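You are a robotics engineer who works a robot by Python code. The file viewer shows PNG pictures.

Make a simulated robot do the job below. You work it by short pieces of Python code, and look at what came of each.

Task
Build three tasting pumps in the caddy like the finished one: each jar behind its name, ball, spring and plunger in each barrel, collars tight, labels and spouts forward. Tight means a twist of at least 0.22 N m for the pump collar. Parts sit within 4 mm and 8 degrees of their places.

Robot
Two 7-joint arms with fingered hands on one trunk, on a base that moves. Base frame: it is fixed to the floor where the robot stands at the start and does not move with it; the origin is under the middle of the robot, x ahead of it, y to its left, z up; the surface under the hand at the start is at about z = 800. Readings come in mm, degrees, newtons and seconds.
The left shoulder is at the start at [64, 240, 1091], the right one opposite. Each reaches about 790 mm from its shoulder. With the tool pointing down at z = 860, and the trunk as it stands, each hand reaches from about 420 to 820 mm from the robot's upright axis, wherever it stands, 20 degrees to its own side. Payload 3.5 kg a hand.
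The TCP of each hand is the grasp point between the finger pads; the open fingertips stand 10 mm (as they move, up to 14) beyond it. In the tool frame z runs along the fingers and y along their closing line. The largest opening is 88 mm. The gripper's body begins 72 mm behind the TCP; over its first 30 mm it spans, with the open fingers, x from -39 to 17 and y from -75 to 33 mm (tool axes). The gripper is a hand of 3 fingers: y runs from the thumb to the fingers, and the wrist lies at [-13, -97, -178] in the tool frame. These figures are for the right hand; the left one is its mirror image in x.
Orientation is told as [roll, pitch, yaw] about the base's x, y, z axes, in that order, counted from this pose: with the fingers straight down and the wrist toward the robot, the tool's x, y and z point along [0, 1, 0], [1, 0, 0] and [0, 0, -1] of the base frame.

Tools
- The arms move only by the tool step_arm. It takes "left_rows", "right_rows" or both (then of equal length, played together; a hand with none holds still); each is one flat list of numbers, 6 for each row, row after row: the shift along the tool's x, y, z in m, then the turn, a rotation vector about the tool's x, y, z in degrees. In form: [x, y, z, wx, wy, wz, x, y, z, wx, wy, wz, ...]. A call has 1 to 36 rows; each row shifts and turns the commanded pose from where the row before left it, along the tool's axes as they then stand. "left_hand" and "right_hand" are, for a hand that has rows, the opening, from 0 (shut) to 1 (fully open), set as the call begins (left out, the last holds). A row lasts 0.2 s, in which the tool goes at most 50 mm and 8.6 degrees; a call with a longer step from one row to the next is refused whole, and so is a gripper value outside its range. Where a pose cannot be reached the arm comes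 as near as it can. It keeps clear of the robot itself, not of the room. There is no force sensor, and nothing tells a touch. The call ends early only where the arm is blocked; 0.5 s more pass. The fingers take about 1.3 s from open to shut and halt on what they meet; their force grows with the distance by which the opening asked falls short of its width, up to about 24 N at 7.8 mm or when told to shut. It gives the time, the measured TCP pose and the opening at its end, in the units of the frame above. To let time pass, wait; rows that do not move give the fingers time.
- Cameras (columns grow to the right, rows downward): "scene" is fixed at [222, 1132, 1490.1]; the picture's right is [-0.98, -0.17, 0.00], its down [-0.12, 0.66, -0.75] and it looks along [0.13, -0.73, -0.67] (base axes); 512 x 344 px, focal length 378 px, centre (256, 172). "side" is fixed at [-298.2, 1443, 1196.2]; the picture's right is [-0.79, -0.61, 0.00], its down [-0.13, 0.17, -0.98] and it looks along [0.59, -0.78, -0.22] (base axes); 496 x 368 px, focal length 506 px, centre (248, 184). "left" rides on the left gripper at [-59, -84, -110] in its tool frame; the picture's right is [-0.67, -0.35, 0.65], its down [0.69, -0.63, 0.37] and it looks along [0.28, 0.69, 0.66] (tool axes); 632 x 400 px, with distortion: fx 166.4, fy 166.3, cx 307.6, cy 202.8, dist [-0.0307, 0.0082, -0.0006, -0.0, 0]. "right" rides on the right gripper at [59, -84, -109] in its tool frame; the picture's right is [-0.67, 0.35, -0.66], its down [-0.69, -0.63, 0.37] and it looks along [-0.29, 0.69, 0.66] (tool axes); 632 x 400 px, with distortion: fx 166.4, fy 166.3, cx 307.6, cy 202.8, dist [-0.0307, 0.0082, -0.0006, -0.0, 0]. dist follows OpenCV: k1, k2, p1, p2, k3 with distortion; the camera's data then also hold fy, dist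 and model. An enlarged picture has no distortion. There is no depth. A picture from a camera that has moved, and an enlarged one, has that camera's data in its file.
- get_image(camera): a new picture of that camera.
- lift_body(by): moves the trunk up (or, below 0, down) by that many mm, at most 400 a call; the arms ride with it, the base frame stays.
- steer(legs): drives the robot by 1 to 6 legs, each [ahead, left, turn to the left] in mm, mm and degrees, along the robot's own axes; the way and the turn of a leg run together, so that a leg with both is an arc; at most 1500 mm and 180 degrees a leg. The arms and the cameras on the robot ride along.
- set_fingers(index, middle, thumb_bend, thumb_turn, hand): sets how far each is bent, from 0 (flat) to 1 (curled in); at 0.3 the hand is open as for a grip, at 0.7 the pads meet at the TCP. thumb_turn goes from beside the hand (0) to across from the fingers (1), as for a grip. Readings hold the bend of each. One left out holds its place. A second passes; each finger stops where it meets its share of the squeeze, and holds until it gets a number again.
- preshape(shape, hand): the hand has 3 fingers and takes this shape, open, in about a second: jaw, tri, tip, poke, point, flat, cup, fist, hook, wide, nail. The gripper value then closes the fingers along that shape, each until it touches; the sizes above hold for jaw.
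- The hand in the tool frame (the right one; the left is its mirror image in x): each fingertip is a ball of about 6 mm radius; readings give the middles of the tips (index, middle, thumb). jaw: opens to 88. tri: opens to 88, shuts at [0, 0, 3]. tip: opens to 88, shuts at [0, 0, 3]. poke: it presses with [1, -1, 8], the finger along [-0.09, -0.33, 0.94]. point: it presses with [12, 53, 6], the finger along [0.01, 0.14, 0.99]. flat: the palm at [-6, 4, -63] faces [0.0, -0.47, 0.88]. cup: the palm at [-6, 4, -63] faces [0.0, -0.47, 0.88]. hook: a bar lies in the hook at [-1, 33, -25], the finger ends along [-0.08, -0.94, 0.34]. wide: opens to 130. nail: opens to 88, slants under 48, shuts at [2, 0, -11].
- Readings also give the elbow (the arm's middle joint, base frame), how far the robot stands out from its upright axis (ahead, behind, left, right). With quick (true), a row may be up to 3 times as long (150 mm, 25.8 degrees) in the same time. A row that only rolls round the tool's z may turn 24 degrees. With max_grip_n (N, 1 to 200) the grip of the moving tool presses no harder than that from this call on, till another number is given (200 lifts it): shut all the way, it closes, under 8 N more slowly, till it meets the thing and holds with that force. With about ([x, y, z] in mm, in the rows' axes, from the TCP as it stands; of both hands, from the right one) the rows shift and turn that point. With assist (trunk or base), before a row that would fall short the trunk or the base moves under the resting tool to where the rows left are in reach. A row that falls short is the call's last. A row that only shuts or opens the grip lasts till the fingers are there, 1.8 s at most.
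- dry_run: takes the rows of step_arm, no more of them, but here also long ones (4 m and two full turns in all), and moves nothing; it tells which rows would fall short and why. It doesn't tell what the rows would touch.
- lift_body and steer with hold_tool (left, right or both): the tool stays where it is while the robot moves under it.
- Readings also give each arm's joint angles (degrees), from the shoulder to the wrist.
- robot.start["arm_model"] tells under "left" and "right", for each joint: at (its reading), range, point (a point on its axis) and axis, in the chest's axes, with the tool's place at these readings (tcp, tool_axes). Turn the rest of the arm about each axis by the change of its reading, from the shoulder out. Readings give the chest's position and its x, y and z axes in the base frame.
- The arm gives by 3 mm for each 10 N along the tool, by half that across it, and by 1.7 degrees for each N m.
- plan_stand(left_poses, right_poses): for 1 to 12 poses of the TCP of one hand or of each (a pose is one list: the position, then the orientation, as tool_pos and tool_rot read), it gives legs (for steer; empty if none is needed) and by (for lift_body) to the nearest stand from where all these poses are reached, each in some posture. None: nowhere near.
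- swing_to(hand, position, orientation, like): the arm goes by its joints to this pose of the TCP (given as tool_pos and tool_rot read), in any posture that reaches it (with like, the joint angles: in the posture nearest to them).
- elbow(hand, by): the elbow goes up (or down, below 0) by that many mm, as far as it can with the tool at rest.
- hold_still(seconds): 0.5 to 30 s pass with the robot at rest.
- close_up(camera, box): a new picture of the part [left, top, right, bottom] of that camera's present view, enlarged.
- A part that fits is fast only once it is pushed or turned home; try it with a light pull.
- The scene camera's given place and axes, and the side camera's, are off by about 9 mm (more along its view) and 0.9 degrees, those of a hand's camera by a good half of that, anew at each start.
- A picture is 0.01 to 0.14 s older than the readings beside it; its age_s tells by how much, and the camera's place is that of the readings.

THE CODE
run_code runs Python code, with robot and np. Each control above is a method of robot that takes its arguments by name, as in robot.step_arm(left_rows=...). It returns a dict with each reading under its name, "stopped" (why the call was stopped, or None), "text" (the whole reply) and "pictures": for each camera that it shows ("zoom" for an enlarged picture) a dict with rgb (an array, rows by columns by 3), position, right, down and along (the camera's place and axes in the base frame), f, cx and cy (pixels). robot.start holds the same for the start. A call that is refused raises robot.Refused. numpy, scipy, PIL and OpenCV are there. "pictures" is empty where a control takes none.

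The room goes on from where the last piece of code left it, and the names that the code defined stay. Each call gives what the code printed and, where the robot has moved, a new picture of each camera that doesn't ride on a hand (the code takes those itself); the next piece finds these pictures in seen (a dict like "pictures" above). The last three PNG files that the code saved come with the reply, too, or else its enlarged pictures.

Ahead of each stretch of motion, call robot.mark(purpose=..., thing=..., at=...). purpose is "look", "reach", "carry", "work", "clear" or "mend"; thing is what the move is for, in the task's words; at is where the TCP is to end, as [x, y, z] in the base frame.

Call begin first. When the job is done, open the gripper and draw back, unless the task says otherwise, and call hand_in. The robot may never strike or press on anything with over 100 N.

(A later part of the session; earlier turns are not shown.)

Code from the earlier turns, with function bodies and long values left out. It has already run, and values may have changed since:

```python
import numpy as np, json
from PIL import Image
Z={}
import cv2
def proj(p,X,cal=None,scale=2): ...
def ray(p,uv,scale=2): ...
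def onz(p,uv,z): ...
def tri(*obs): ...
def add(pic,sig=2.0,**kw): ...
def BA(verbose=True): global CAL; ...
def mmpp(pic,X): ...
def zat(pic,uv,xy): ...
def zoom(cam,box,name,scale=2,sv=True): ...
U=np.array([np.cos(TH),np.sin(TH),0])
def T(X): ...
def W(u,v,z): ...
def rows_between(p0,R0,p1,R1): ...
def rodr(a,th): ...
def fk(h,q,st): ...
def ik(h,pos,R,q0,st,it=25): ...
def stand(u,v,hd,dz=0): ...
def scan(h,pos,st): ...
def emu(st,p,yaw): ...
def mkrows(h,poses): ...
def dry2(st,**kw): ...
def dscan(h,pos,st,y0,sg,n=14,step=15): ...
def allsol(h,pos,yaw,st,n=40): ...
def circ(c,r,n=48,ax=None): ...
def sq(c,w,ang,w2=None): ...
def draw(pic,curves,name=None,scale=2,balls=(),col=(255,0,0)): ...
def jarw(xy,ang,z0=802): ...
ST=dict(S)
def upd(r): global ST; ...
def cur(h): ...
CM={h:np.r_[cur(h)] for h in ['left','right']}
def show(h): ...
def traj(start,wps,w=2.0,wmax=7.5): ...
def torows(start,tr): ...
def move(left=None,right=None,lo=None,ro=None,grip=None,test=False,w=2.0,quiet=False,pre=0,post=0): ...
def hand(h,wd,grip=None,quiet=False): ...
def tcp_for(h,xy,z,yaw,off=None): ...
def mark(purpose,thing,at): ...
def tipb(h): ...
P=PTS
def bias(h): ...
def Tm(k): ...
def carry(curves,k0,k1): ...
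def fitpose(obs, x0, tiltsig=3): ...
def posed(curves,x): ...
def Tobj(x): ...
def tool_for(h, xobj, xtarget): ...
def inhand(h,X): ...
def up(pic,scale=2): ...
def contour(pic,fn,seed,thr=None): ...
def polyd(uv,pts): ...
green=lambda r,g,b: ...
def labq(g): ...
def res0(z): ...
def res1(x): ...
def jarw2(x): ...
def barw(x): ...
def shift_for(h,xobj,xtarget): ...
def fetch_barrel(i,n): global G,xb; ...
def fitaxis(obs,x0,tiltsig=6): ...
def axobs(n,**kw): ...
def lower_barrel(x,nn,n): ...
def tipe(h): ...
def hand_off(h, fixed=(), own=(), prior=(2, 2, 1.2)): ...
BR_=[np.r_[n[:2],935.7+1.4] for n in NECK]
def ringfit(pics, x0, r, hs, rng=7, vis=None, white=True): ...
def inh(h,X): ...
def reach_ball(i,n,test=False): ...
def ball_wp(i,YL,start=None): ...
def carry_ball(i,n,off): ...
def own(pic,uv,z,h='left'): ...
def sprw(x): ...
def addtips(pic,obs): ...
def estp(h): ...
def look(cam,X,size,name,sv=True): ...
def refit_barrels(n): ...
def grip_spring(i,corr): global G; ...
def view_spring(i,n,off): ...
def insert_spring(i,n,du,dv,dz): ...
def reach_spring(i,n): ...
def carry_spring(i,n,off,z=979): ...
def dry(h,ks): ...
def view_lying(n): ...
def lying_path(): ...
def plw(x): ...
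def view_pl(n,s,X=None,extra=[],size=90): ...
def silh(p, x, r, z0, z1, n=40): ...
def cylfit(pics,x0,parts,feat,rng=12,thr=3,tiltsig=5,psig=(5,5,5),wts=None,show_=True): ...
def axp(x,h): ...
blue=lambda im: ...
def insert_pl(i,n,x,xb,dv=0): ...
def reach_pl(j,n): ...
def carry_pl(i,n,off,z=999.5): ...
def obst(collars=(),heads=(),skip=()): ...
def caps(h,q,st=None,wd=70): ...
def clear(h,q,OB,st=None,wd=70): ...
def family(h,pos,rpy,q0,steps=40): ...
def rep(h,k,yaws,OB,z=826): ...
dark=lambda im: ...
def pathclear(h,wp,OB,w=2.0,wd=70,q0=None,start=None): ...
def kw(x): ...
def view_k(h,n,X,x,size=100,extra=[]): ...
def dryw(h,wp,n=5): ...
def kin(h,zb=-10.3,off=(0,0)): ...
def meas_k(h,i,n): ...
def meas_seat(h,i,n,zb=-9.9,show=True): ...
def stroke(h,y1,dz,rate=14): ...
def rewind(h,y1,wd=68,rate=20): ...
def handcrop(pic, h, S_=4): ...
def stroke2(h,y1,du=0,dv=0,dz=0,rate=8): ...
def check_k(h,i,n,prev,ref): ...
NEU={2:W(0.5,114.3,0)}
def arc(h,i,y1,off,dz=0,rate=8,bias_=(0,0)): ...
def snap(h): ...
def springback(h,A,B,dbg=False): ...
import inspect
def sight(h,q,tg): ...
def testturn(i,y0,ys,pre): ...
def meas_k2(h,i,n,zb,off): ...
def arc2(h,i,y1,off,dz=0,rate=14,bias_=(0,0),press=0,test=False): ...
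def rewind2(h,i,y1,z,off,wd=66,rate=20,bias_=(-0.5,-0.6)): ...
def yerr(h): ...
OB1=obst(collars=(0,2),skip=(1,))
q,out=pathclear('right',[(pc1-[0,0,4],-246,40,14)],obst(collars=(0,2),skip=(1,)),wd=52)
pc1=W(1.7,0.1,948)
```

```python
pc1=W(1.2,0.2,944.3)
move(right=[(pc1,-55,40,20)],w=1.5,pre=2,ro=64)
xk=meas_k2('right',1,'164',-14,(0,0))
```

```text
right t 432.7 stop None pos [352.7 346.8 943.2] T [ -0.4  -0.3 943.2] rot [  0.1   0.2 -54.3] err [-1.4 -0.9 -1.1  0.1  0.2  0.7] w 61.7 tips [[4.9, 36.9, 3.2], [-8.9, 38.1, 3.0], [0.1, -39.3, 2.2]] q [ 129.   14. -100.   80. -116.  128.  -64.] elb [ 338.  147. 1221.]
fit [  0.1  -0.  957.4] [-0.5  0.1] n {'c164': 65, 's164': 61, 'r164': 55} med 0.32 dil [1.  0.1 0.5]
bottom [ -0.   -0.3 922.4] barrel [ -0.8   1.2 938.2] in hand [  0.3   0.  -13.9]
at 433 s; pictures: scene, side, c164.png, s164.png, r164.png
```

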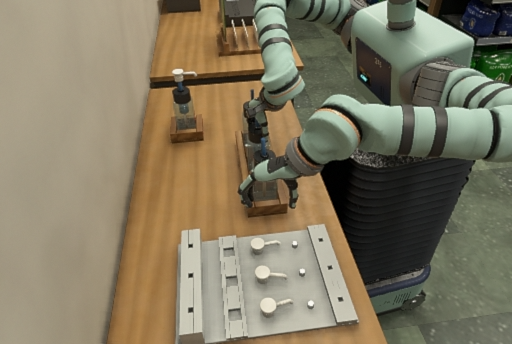

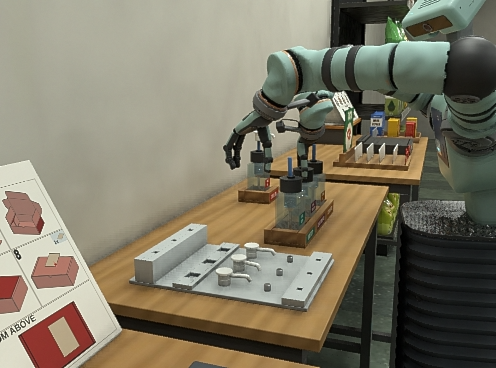

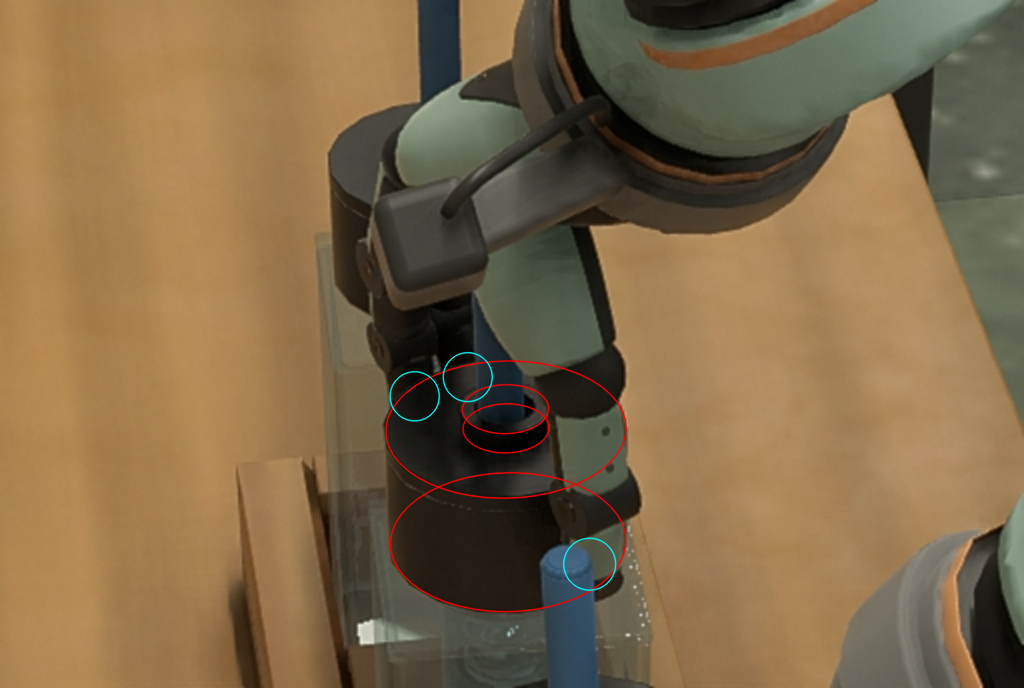

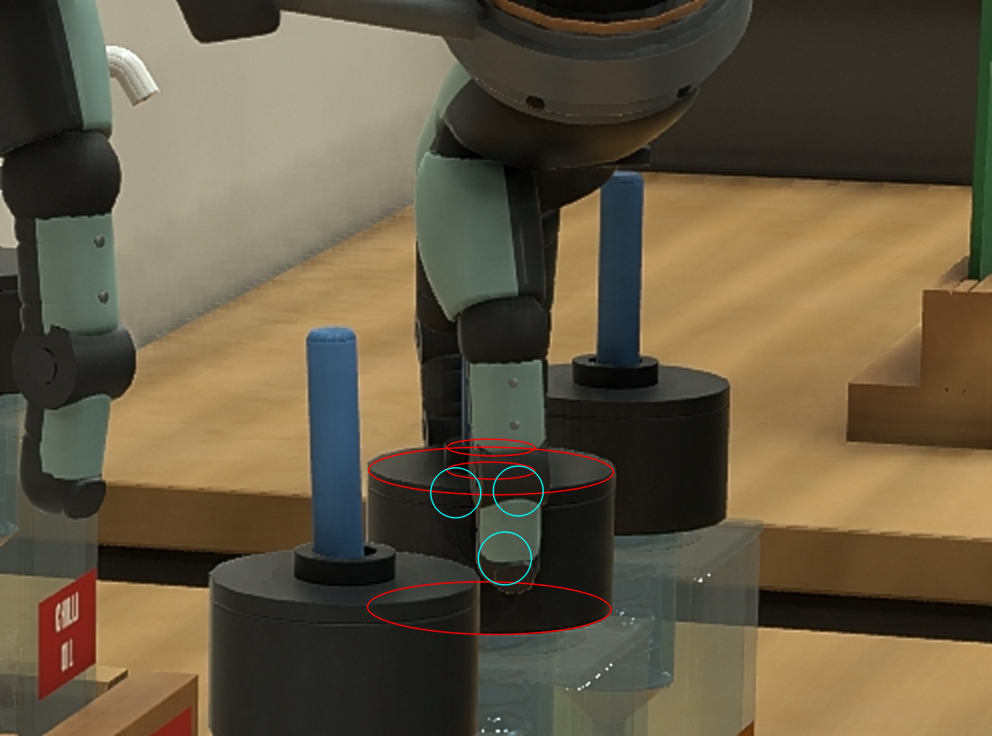

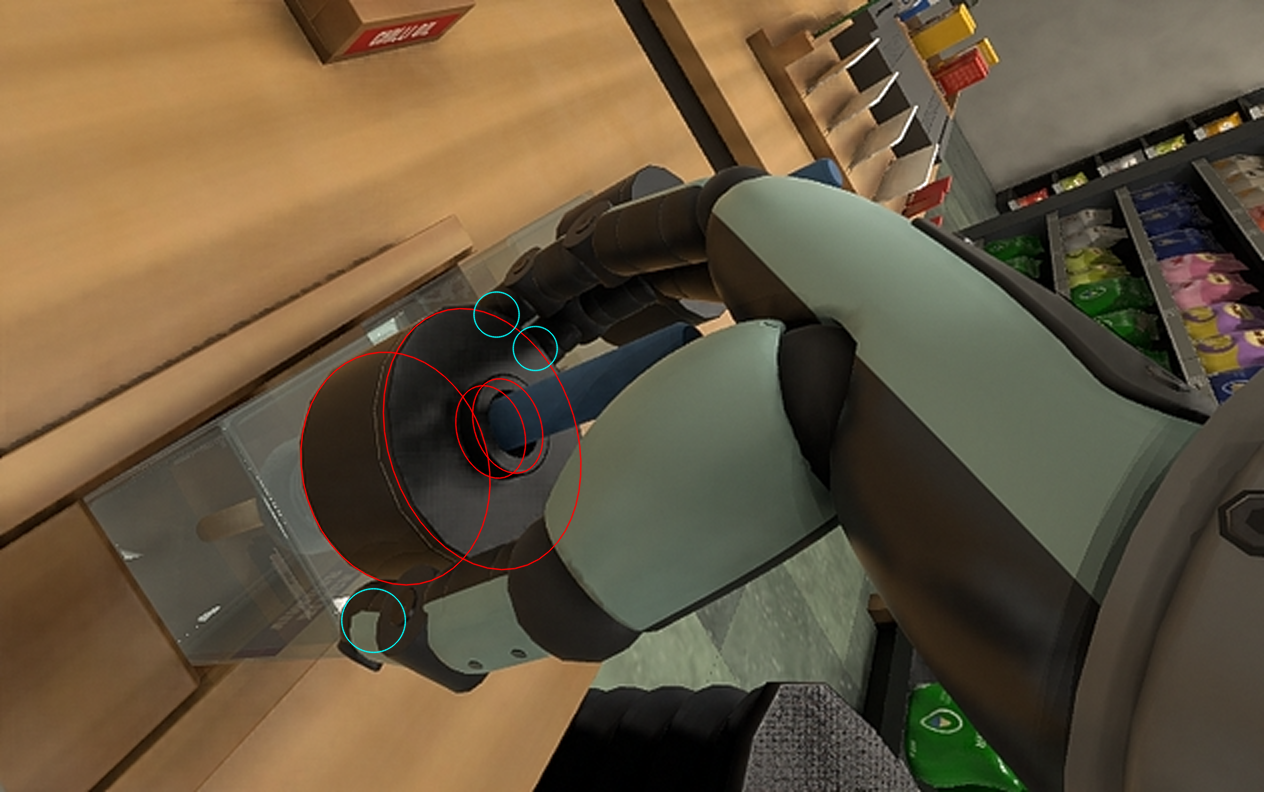

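```python
hand('right',0,grip=200)
look('right',np.r_[BR_[1][:2],950],130,'r165',sv=False)
stroke('right',-130,0.8); print(yerr('right'))
for k in range(4):
    if yerr('right')>=0.8: break
    stroke2('right',CM['right'][5]-14,dz=0.12,rate=8); e=yerr('right'); print(CM['right'][5],round(e,2))
xk=check_k('right',1,'166',xk,'r165')
```

```text
right t 434.3 stop None pos [352.7 347.  943.2] T [ -0.3  -0.1 943.2] rot [  0.    0.1 -54.6] err [-1.4 -0.7 -1.1  0.   0.1  0.4] w 39.7 tips [[5.4, 27.1, 3.2], [-9.4, 27.4, 3.0], [0.1, -28.2, 3.2]] q [ 129.   14. -100.   80. -116.  128.  -63.] elb [ 337.  150. 1221.]
right t 436.1 stop None pos [353.9 348.5 941.5] T [  1.2   1.  941.5] rot [   0.     0.1 -129.6] err [-0.2  0.8 -2.   0.   0.1  0.4] w 37.9 tips [[4.5, 27.4, 3.1], [-9.4, 27.4, 3.0], [-0.9, -27.5, 2.8]] q [ 114.   13.  -88.   56. -107.  145.  -16.] elb [ 369.  145. 1151.]
0.4000000000000057
right t 437.1 stop None pos [352.7 348.8 942.1] T [  0.2   1.6 942.1] rot [   0.2    0.2 -143.5] err [-1.4  1.1 -1.3  0.2  0.2  0.5] w 37.9 tips [[4.5, 27.4, 3.1], [-9.4, 27.4, 3.0], [0.3, -28.1, 2.9]] q [ 109.   16.  -80.   58. -105.  140.    2.] elb [ 382.  129. 1136.]
-144.0 0.5
right t 438.3 stop None pos [353.3 347.9 943.2] T [  0.5   0.6 943.2] rot [  -0.1   -0.1 -157.3] err [-0.8  0.2 -0.1 -0.1 -0.1  0.7] w 37.3 tips [[5.7, 27.3, 2.9], [-8.2, 28.3, 2.8], [-4.0, -28.5, 2.1]] q [ 104.   19.  -72.   62. -104.  134.   21.] elb [ 396.  109. 1112.]
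-158.0 0.7
right t 439.6 stop None pos [353.  348.  942.9] T [  0.2   0.8 942.9] rot [   0.1    0.  -170.5] err [-1.1  0.3 -0.2  0.1  0.   1.5] w 35.9 tips [[8.4, 25.7, 2.7], [-9.0, 27.6, 2.6], [-5.8, -26.8, 2.0]] q [  98.   21.  -63.   67. -106.  128.   40.] elb [ 410.   90. 1087.]
-172.0 1.5
fit [  0.5   0.2 956.8] [-0.5  0.5] n {'c166': 63, 's166': 60} med 0.53 dil [1.4 2.5]
bottom [  0.2   0.  921.8]
at 440 s; pictures: scene, side, c166.png, s166.png, cmp.png
```

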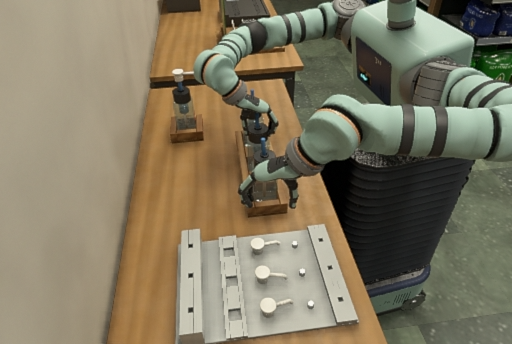

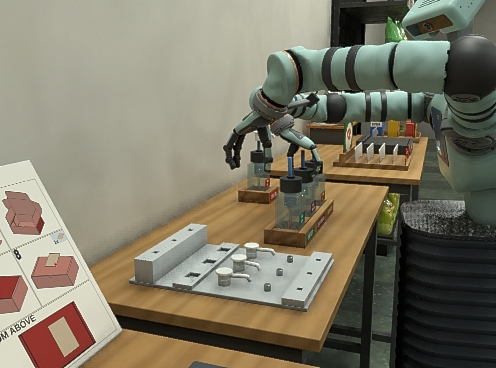

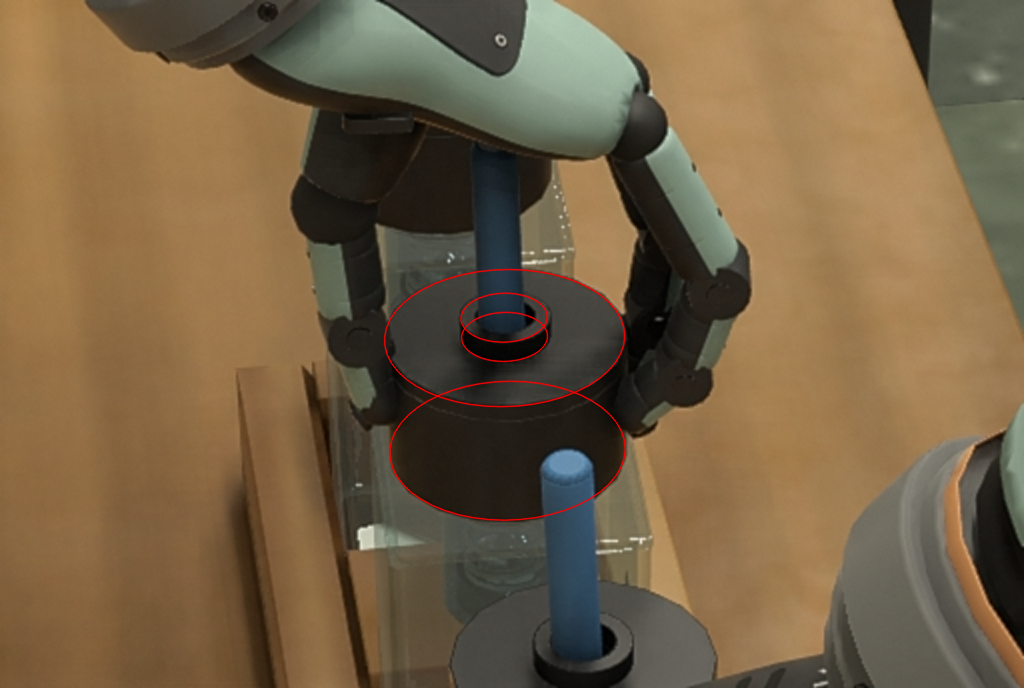

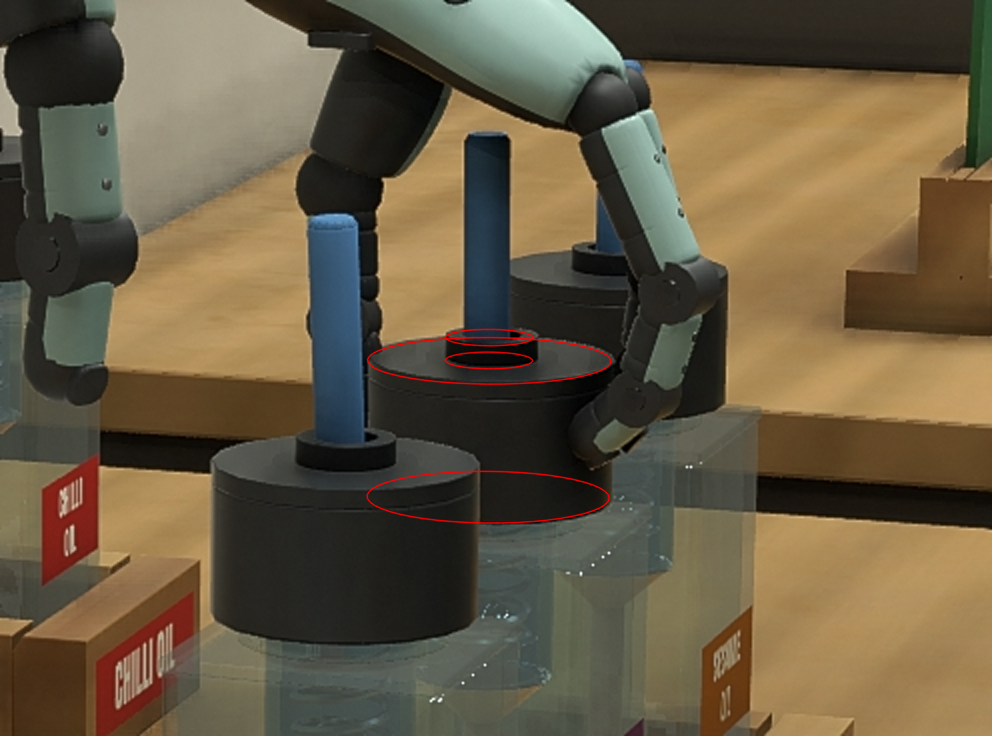

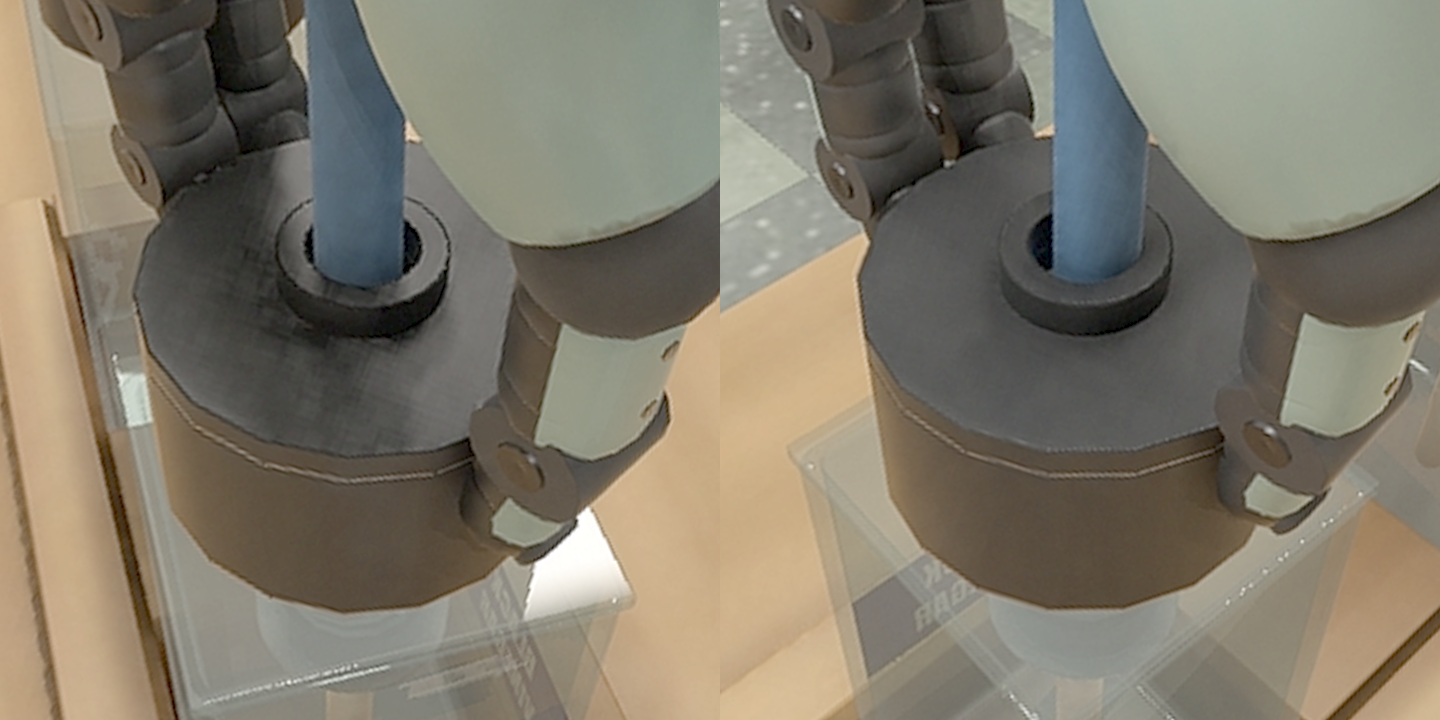

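```python
pr=W(10,-380,1070)
mark('clear','collar of the black vinegar pump',pr)
A_=snap('right'); hand('right',64); B_=snap('right'); tq=springback('right',A_,B_)
wp=[(CM['right'][:3]+[0,0,100],-168,28),(W(5,-150,1075),-100,35,8),(pr,-30,35,8)]
q,out=pathclear('right',wp,obst(collars=(0,1,2)),wd=64); print([o[0][0] for o in out]); move(right=wp,test=True)
```

```text
right t 441.0 stop None pos [353.2 348.4 943. ] T [  0.5   1.1 943. ] rot [   0.     0.  -171.5] err [-0.9  0.7 -0.1  0.   0.   0.5] w 63.1 tips [[5.0, 37.8, 3.8], [-8.8, 38.0, 2.6], [-1.3, -38.6, 2.3]] q [  97.   22.  -63.   67. -106.  128.   41.] elb [ 409.   91. 1086.]
spring-back about z: picture -0.76 deg (x,y 0.05 -0.00; shift [-0.4 -1.1  0.2]; n 140, med 0.51), reading -1.00 deg -> 0.45 N m
23 rows; least ((-1, 'fing', 'collar1'), 1091, np.float64(0.0)) row 0 ; end ((192, 'thumb', 'mspout'), 1248, np.float64(0.0))
[-1, 8, 18, 28, 40, 50, 61, 61, 54, 54, 60, 66, 65, 67, 75, 89, 107, 128, 146, 158, 174, 187, 192]
23 rows; ['every row is in reach', 'right fingertips at the last pose, as now bent (base frame): [[509.0, -28.0, 1065.0], [502.0, -40.0, 1066.0], [439.0, 5.0, 1067.0]]']
at 441 s; pictures: scene, side
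```

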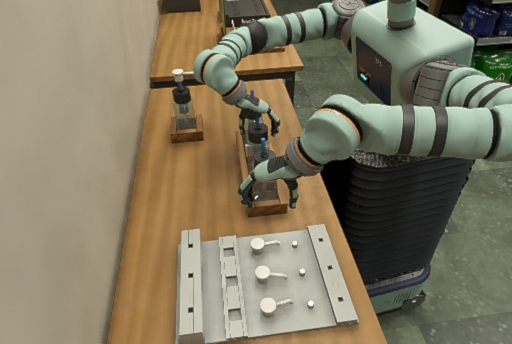

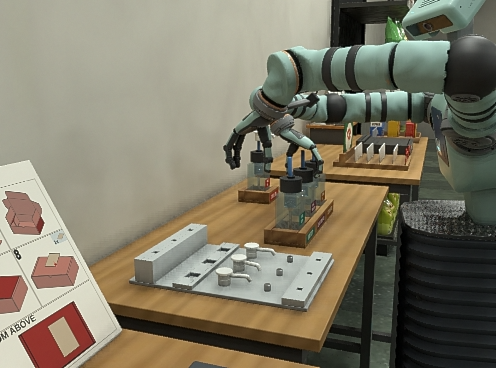

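```python
pr=W(-50,-345,1040)
wp=[(CM['right'][:3]+[0,0,100],-165,28),(W(0,-130,1075),-95,35,8.3),(pr,45,35,8.3)]
OBc=obst(collars=(0,1,2))
q,out=pathclear('right',wp,OBc,wd=64); print([o[0][0] for o in out],q.round()); 
mark('clear','collar of the black vinegar pump',pr)
move(right=wp)
for i in range(3):
    X=P['h%d'%i]+[0,0,-8]-20*U
    look('scene',X,100,'ch%d'%i,sv=False); look('side',X,100,'sh%d'%i,sv=False); look('left',X,110,'lh%d'%i,sv=False)
for c_ in 'csl':
    Image.fromarray(np.hstack([cv2.resize(Z[c_+'h%d'%i]['rgb'],None,fx=1.25,fy=1.25,interpolation=cv2.INTER_CUBIC) for i in range(3)])).save(c_+'H.png')
print([T(P['h%d'%i]) for i in range(3)])
```

```text
31 rows; least ((-1, 'fing', 'collar1'), 1092, np.float64(0.0)) row 0 ; end ((159, 'fing', 'mspout'), 1161, np.float64(0.13))
[-1, 8, 18, 28, 41, 50, 57, 62, 57, 55, 58, 65, 66, 62, 59, 59, 62, 69, 78, 90, 103, 118, 133, 130, 129, 134, 141, 149, 154, 157, 159] [ 137.  125. -102.  142. -104.   78. -170.]
31 rows; ['right hand would fall short: row 25, 26, 27, 28, 29, 30, 31 (row 25: joint 1, 4 at its end (1 is at the shoulder); short by 8.0 mm and 5.0 degrees; another posture of the arm reaches the last pose; with assist the robot looks for a place from which the rows are in reach)', 'right fingertips at the last pose, as now bent (base frame): [[429.0, 33.0, 1035.0], [439.0, 23.0, 1036.0], [379.0, -26.0, 1037.0]]']
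Traceback (most recent call last):
  File "code200", line 6, in <module>
    move(right=wp)
    ~~~~^^^^^^^^^^
  File "code23", line 40, in move
    raise RuntimeError('not in reach')
RuntimeError: not in reach
at 441 s; pictures: scene, side
```

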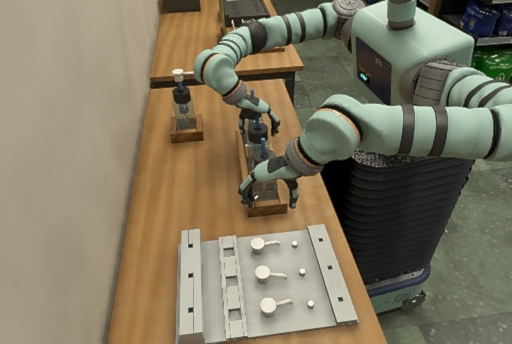

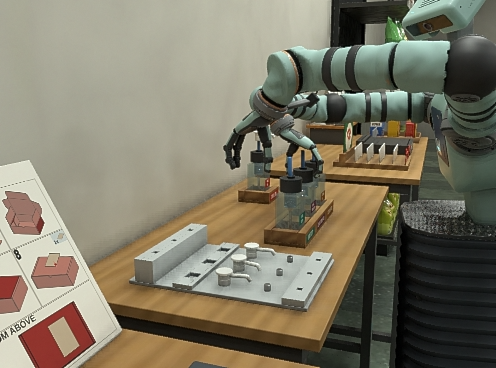

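```python
for (u,v,z,y) in [(0,-340,1000,40),(10,-340,980,45),(-10,-330,960,45),(20,-350,1000,45),(20,-330,1020,45),(-20,-330,950,50),(0,-320,1000,50)]:
    pr=W(u,v,z); wp=[(CM['right'][:3]+[0,0,100],-165,28),(W(10,-150,1070),-90,35,8.3),(W(u+10,v+50,z+50),y-45,35,8.3),(pr,y,35,8.3)]
    q,out=pathclear('right',wp,OBc,wd=64); print((u,v,z,y),min(o[0][0] for o in out[4:]),q.round()); move(right=wp,test=True)
```

```text
31 rows; least ((-1, 'fing', 'collar1'), 1092, np.float64(0.0)) row 0 ; end ((110, 'fing', 'mspout'), 1184, np.float64(0.0))
(0, -340, 1000, 40) 39 [ 135.  115. -114.  140. -115.   66. -159.]
31 rows; ['every row is in reach', 'right fingertips at the last pose, as now bent (base frame): [[478.0, 50.0, 995.0], [487.0, 40.0, 996.0], [424.0, -4.0, 997.0]]']
31 rows; least ((-1, 'fing', 'collar1'), 1092, np.float64(0.0)) row 0 ; end ((99, 'fing', 'mspout'), 1186, np.float64(0.0))
(10, -340, 980, 45) 40 [ 132.  114. -117.  138. -112.   59. -163.]
31 rows; ['every row is in reach', 'right fingertips at the last pose, as now bent (base frame): [[485.0, 56.0, 975.0], [495.0, 46.0, 976.0], [435.0, -3.0, 977.0]]']
31 rows; least ((-1, 'fing', 'collar1'), 1092, np.float64(0.0)) row 0 ; end ((107, 'fing', 'mspout'), 1181, np.float64(0.04))
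(-10, -330, 960, 45) 40 [ 133.  115. -122.  142. -119.   57. -156.]
31 rows; ['right hand would fall short: row 27 (row 27: joint 3, 4 at its end (1 is at the shoulder); short by 10.0 mm and 6.0 degrees; another posture of the arm reaches the last pose; with assist the robot looks for a place from which the rows are in reach)', 'right fingertips at the last pose, as now bent (base frame): [[463.0, 59.0, 956.0], [473.0, 49.0, 957.0], [413.0, 0.0, 957.0]]']
31 rows; least ((-1, 'fing', 'collar1'), 1092, np.float64(0.0)) row 0 ; end ((102, 'fing', 'mspout'), 1186, np.float64(0.0))
(20, -350, 1000, 45) 40 [ 134.  114. -115.  134. -108.   62. -169.]
31 rows; ['every row is in reach', 'right fingertips at the last pose, as now bent (base frame): [[498.0, 49.0, 996.0], [508.0, 39.0, 997.0], [448.0, -10.0, 998.0]]']
31 rows; least ((-1, 'fing', 'collar1'), 1092, np.float64(0.0)) row 0 ; end ((92, 'fing', 'mspout'), 1197, np.float64(0.0))
(20, -330, 1020, 45) 40 [ 134.  111. -110.  134. -107.   65. -166.]
31 rows; ['every row is in reach', 'right fingertips at the last pose, as now bent (base frame): [[492.0, 68.0, 1016.0], [502.0, 58.0, 1017.0], [442.0, 9.0, 1017.0]]']
32 rows; least ((-1, 'fing', 'collar1'), 1092, np.float64(0.0)) row 0 ; end ((115, 'fing', 'mspout'), 1175, np.float64(0.07))
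(-20, -330, 950, 50) 40 [ 133.  117. -124.  142. -117.   54. -163.]
32 rows; ['right hand would fall short: row 26, 27, 28, 29, 30, 31 (row 26: joint 1, 3, 4 at its end (1 is at the shoulder); short by 9.0 mm and 5.0 degrees; another posture of the arm reaches the last pose; with assist the robot looks for a place from which the rows are in reach)', 'right fingertips at the last pose, as now bent (base frame): [[451.0, 58.0, 945.0], [462.0, 49.0, 946.0], [406.0, -5.0, 947.0]]']
32 rows; least ((-1, 'fing', 'collar1'), 1092, np.float64(0.0)) row 0 ; end ((95, 'fing', 'mspout'), 1192, np.float64(0.0))
(0, -320, 1000, 50) 40 [ 132.  112. -112.  139. -107.   61. -167.]
32 rows; ['every row is in reach', 'right fingertips at the last pose, as now bent (base frame): [[467.0, 74.0, 995.0], [478.0, 65.0, 996.0], [422.0, 11.0, 997.0]]']
at 441 s; pictures: scene, side
```

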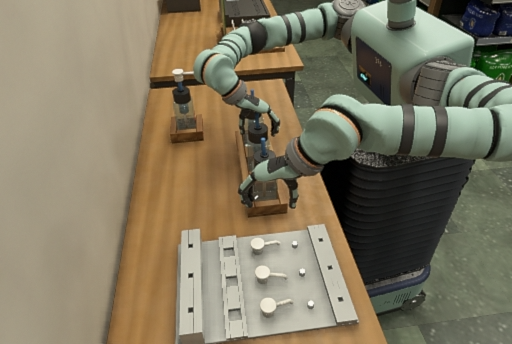

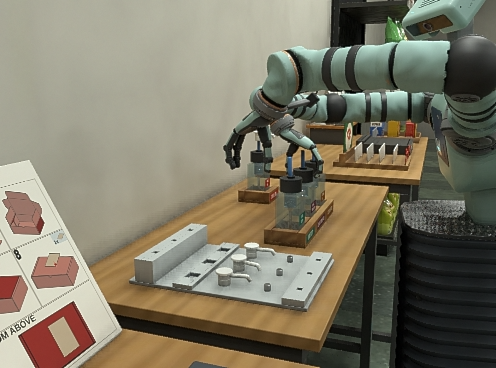

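```python
u,v,z,y=0,-340,1000,40
pr=W(u,v,z); wp=[(CM['right'][:3]+[0,0,100],-165,28),(W(10,-150,1070),-90,35,8.3),(W(u+10,v+50,z+50),y-45,35,8.3),(pr,y,35,8.3)]
mark('clear','collar of the black vinegar pump',pr)
move(right=wp)
for i in range(3):
    X=P['h%d'%i]+[0,0,-8]-20*U
    look('scene',X,100,'ch%d'%i,sv=False); look('side',X,100,'sh%d'%i,sv=False); look('left',X,110,'lh%d'%i,sv=False)
for c_ in 'csl':
    Image.fromarray(np.hstack([cv2.resize(Z[c_+'h%d'%i]['rgb'],None,fx=1.25,fy=1.25,interpolation=cv2.INTER_CUBIC) for i in range(3)])).save(c_+'H.png')
print([T(P['h%d'%i]) for i in range(3)])
```

```text
right t 448.1 stop None pos [ 452.9   22.1 1000.2] T [   1.4 -340.1 1000.2] rot [-0.2 -0.2 40.3] err [ 1.3  0.3  0.2 -0.2 -0.2  0.3] w 63.0 tips [[5.0, 37.8, 3.8], [-8.8, 38.0, 2.6], [-0.1, -39.3, 1.3]] q [ 139.  116. -117.  140. -115.   67. -160.] elb [ 268. -316. 1182.]
[array([ 40.5, 275.7, 835.5]), array([ 40.8, 350.6, 835.5]), array([ 40.8, 425.3, 835.5])]
at 448 s; pictures: scene, side, cH.png, sH.png
```

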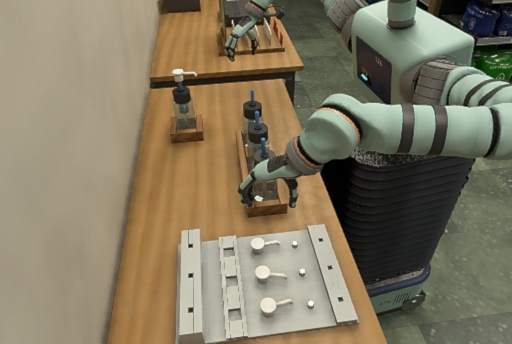

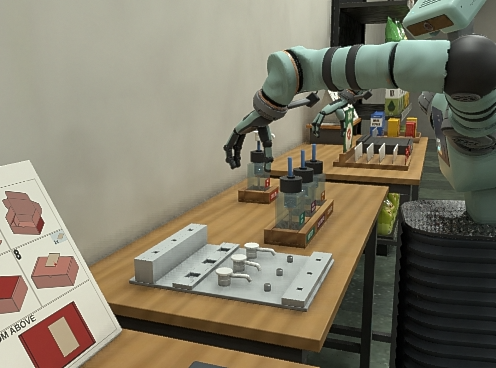

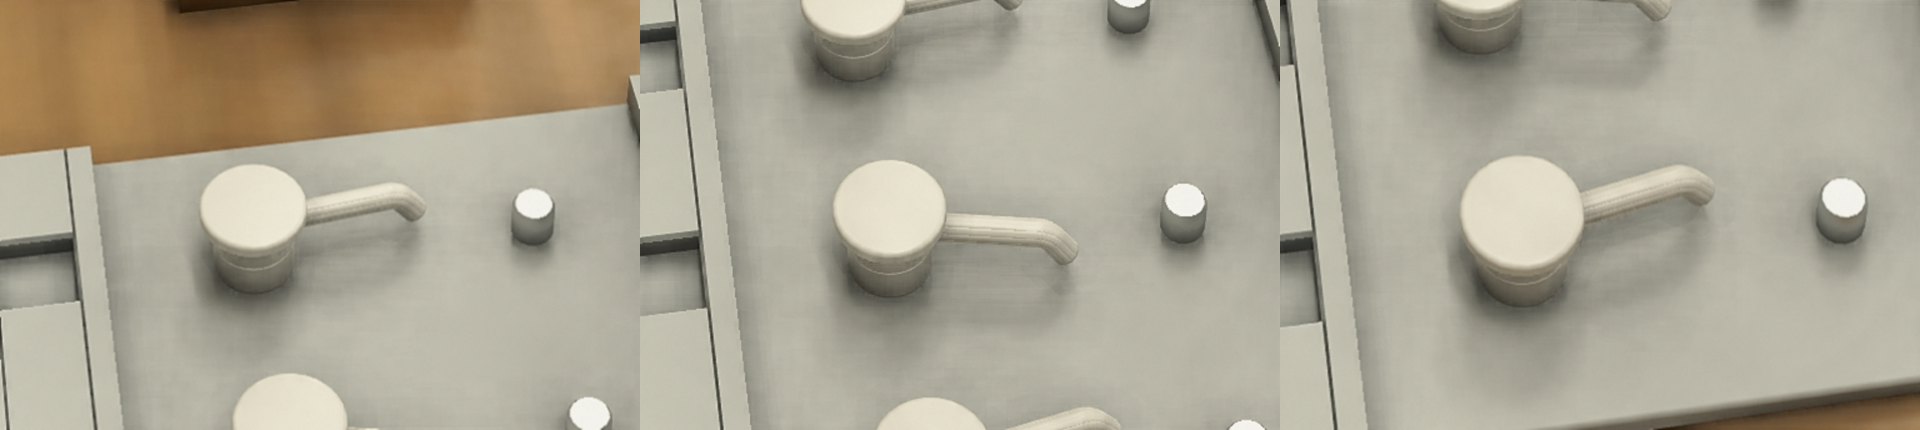

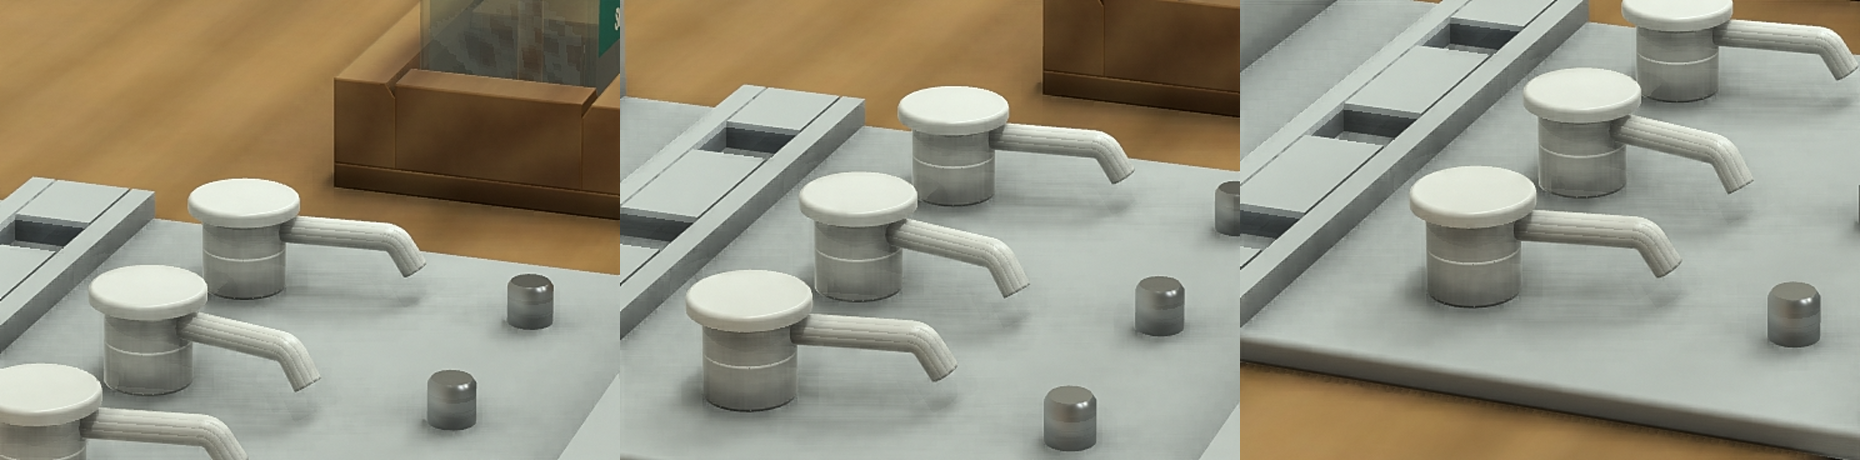

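```python
HP=[(16,-0.7,-3.3),(11.7,-3.3,-26.3)]
white=lambda im:im.min(2)
tips_c=[(418,212),(430,254),(427,196)]; tips_s=[(414,271),(396,291),(430,268)]
XH=[]
for i in range(3):
    x=cylfit(['ch%d'%i,'sh%d'%i],np.r_[P['h%d'%i],0,0,0],HP[:1],white,rng=8,thr=2,tiltsig=0.05,psig=(3,3,1),show_=False)
    X,e=tri(('ch%d'%i,np.array(tips_c[i])/1.25),('sh%d'%i,np.array(tips_s[i])/1.25))
    d=X-x[:3]; print('tip',T(X),e,'r',np.hypot(*d[:2]).round(1),'dz',d[2].round(1),'az',np.degrees(np.arctan2(d[1],d[0]))%360)
    XH.append(np.r_[x[:3],0,0,np.degrees(np.arctan2(d[1],d[0]))%360])
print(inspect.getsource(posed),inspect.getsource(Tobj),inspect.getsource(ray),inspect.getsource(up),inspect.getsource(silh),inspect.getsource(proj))
for i in range(3): draw('lh%d'%i,posed([circ([0,0,z],q[0]) for q in HP for z in q[1:]],np.r_[XH[i][:3],0,0,0]),scale=1.5)
```

```text
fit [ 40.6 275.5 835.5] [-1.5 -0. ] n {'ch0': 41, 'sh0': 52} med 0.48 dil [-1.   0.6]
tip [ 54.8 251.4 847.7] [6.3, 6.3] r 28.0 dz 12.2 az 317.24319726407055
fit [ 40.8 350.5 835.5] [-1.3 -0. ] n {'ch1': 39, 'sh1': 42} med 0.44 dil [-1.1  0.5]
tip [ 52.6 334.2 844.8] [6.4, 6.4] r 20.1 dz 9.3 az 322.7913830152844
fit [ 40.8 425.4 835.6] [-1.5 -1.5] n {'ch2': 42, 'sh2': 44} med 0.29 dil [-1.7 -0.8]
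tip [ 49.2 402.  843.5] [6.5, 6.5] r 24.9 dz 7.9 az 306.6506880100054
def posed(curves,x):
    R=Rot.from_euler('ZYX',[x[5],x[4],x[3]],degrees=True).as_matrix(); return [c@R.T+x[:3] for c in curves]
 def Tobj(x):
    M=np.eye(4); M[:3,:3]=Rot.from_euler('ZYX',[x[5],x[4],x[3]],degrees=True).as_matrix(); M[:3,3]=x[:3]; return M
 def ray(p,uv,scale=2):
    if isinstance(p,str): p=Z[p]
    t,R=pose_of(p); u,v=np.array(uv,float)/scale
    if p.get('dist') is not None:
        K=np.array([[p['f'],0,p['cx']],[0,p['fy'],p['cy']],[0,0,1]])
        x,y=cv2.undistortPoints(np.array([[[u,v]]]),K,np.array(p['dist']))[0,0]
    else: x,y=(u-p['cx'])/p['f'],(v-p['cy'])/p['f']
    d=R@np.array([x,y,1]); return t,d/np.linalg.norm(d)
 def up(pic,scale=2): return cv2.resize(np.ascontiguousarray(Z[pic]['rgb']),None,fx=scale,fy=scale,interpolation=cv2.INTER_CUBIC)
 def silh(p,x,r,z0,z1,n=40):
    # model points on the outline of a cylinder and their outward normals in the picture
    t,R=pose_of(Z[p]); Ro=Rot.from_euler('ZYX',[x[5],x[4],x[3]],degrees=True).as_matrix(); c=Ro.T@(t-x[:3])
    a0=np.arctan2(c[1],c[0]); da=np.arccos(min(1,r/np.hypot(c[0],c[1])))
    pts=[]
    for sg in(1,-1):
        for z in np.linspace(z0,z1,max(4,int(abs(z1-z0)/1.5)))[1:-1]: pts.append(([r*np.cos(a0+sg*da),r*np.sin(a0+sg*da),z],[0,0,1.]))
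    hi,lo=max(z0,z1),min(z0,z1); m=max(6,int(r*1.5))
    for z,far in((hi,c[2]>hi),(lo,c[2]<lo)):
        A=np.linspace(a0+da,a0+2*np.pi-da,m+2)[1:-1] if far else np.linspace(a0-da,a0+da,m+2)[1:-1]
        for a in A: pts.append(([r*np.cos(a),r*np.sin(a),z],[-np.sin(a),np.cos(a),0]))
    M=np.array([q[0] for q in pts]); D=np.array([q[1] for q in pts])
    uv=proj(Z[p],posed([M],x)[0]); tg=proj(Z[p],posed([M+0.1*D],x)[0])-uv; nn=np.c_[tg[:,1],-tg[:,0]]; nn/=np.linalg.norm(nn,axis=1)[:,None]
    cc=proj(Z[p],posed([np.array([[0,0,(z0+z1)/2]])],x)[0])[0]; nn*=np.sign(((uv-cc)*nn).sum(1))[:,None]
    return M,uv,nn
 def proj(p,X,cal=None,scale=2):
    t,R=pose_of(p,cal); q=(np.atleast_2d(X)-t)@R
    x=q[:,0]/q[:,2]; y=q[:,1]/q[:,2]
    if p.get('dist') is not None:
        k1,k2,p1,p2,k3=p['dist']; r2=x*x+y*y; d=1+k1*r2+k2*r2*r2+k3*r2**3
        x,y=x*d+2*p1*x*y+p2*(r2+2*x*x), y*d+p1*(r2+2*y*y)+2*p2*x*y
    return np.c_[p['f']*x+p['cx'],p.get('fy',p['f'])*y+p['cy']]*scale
at 448 s; pictures: lh0.png, lh1.png, lh2.png
```

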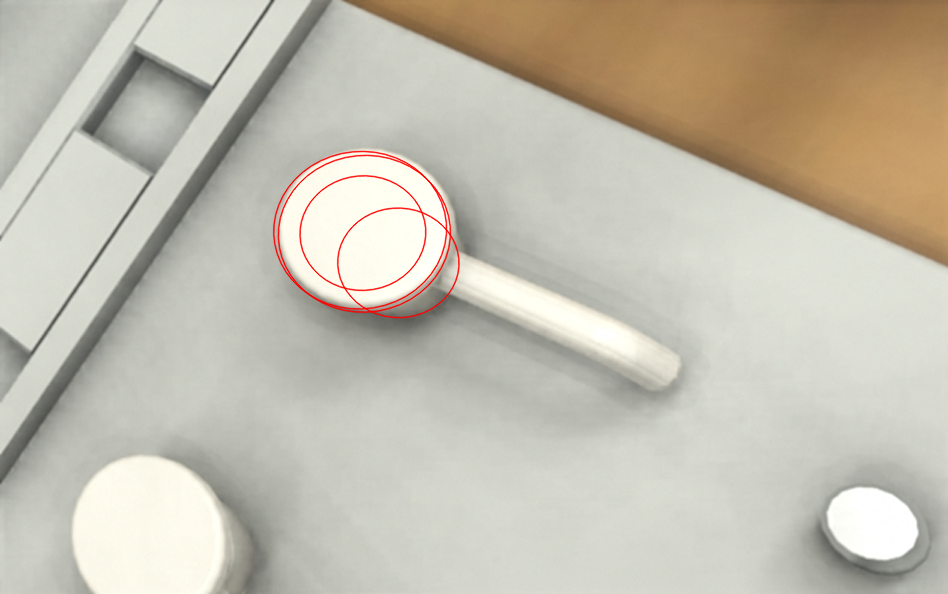

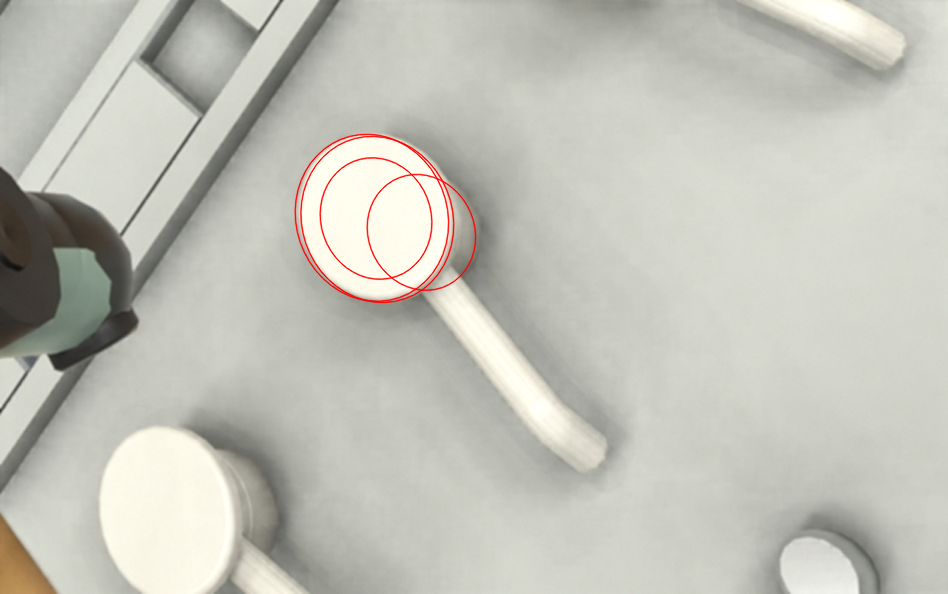

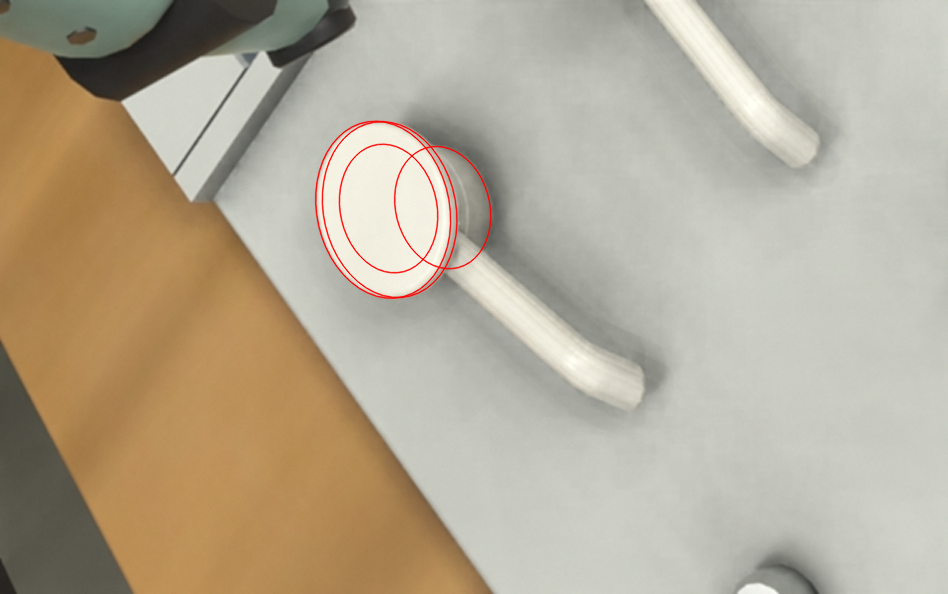

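```python
tips_l=[(670,373),(596,459),(638,390)]
for i in range(3):
    x=XH[i]
    X,e=tri(('ch%d'%i,np.array(tips_c[i])*1.6),('sh%d'%i,np.array(tips_s[i])*1.6),('lh%d'%i,np.array(tips_l[i])*2/1.5))
    d=X-x[:3]; az=np.degrees(np.arctan2(d[1],d[0]))%360; print('tip',T(X),e,'r',np.hypot(*d[:2]).round(1),'dz',d[2].round(1),'az',az.round(1),(az-196.85).round(1))
    XH[i][5]=az
def hw(x,SP=None):
    SP=SP or SPT
    cs=[circ([0,0,z],q[0]) for q in HP for z in q[1:]]+[np.array([[r,0,z] for r,z in SP],float)]
    for k in(1,2):
        a,b=np.array(SP[k-1]),np.array(SP[k]); d=(b-a)/np.linalg.norm(b-a); n=np.array([-d[1],0,d[0]]); t=np.linspace(0,2*np.pi,25)[:,None]
        cs.append(np.array([b[0],0,b[1]])+3.7*(np.cos(t)*n+np.sin(t)*np.array([0,1.,0])))
    return posed(cs,x)
SPT=[(11.7,-7.5),(45,-9),(52,-18)]
for c_ in 'csl': draw(c_+'h0',hw(XH[0])+hw(XH[1]))
```

```text
tip [ -9.9 269.6 816.8] [0.5, 1.4, 1.3] r 50.8 dz -18.7 az 203.5 6.7
tip [ -9.  361.  817.8] [0.1, 1.2, 1.3] r 50.8 dz -17.8 az 185.0 -11.9
tip [ -9.3 417.  817.6] [0.6, 1.0, 0.9] r 50.8 dz -18.0 az 206.4 9.5
at 448 s; pictures: ch0.png, sh0.png, lh0.png
```

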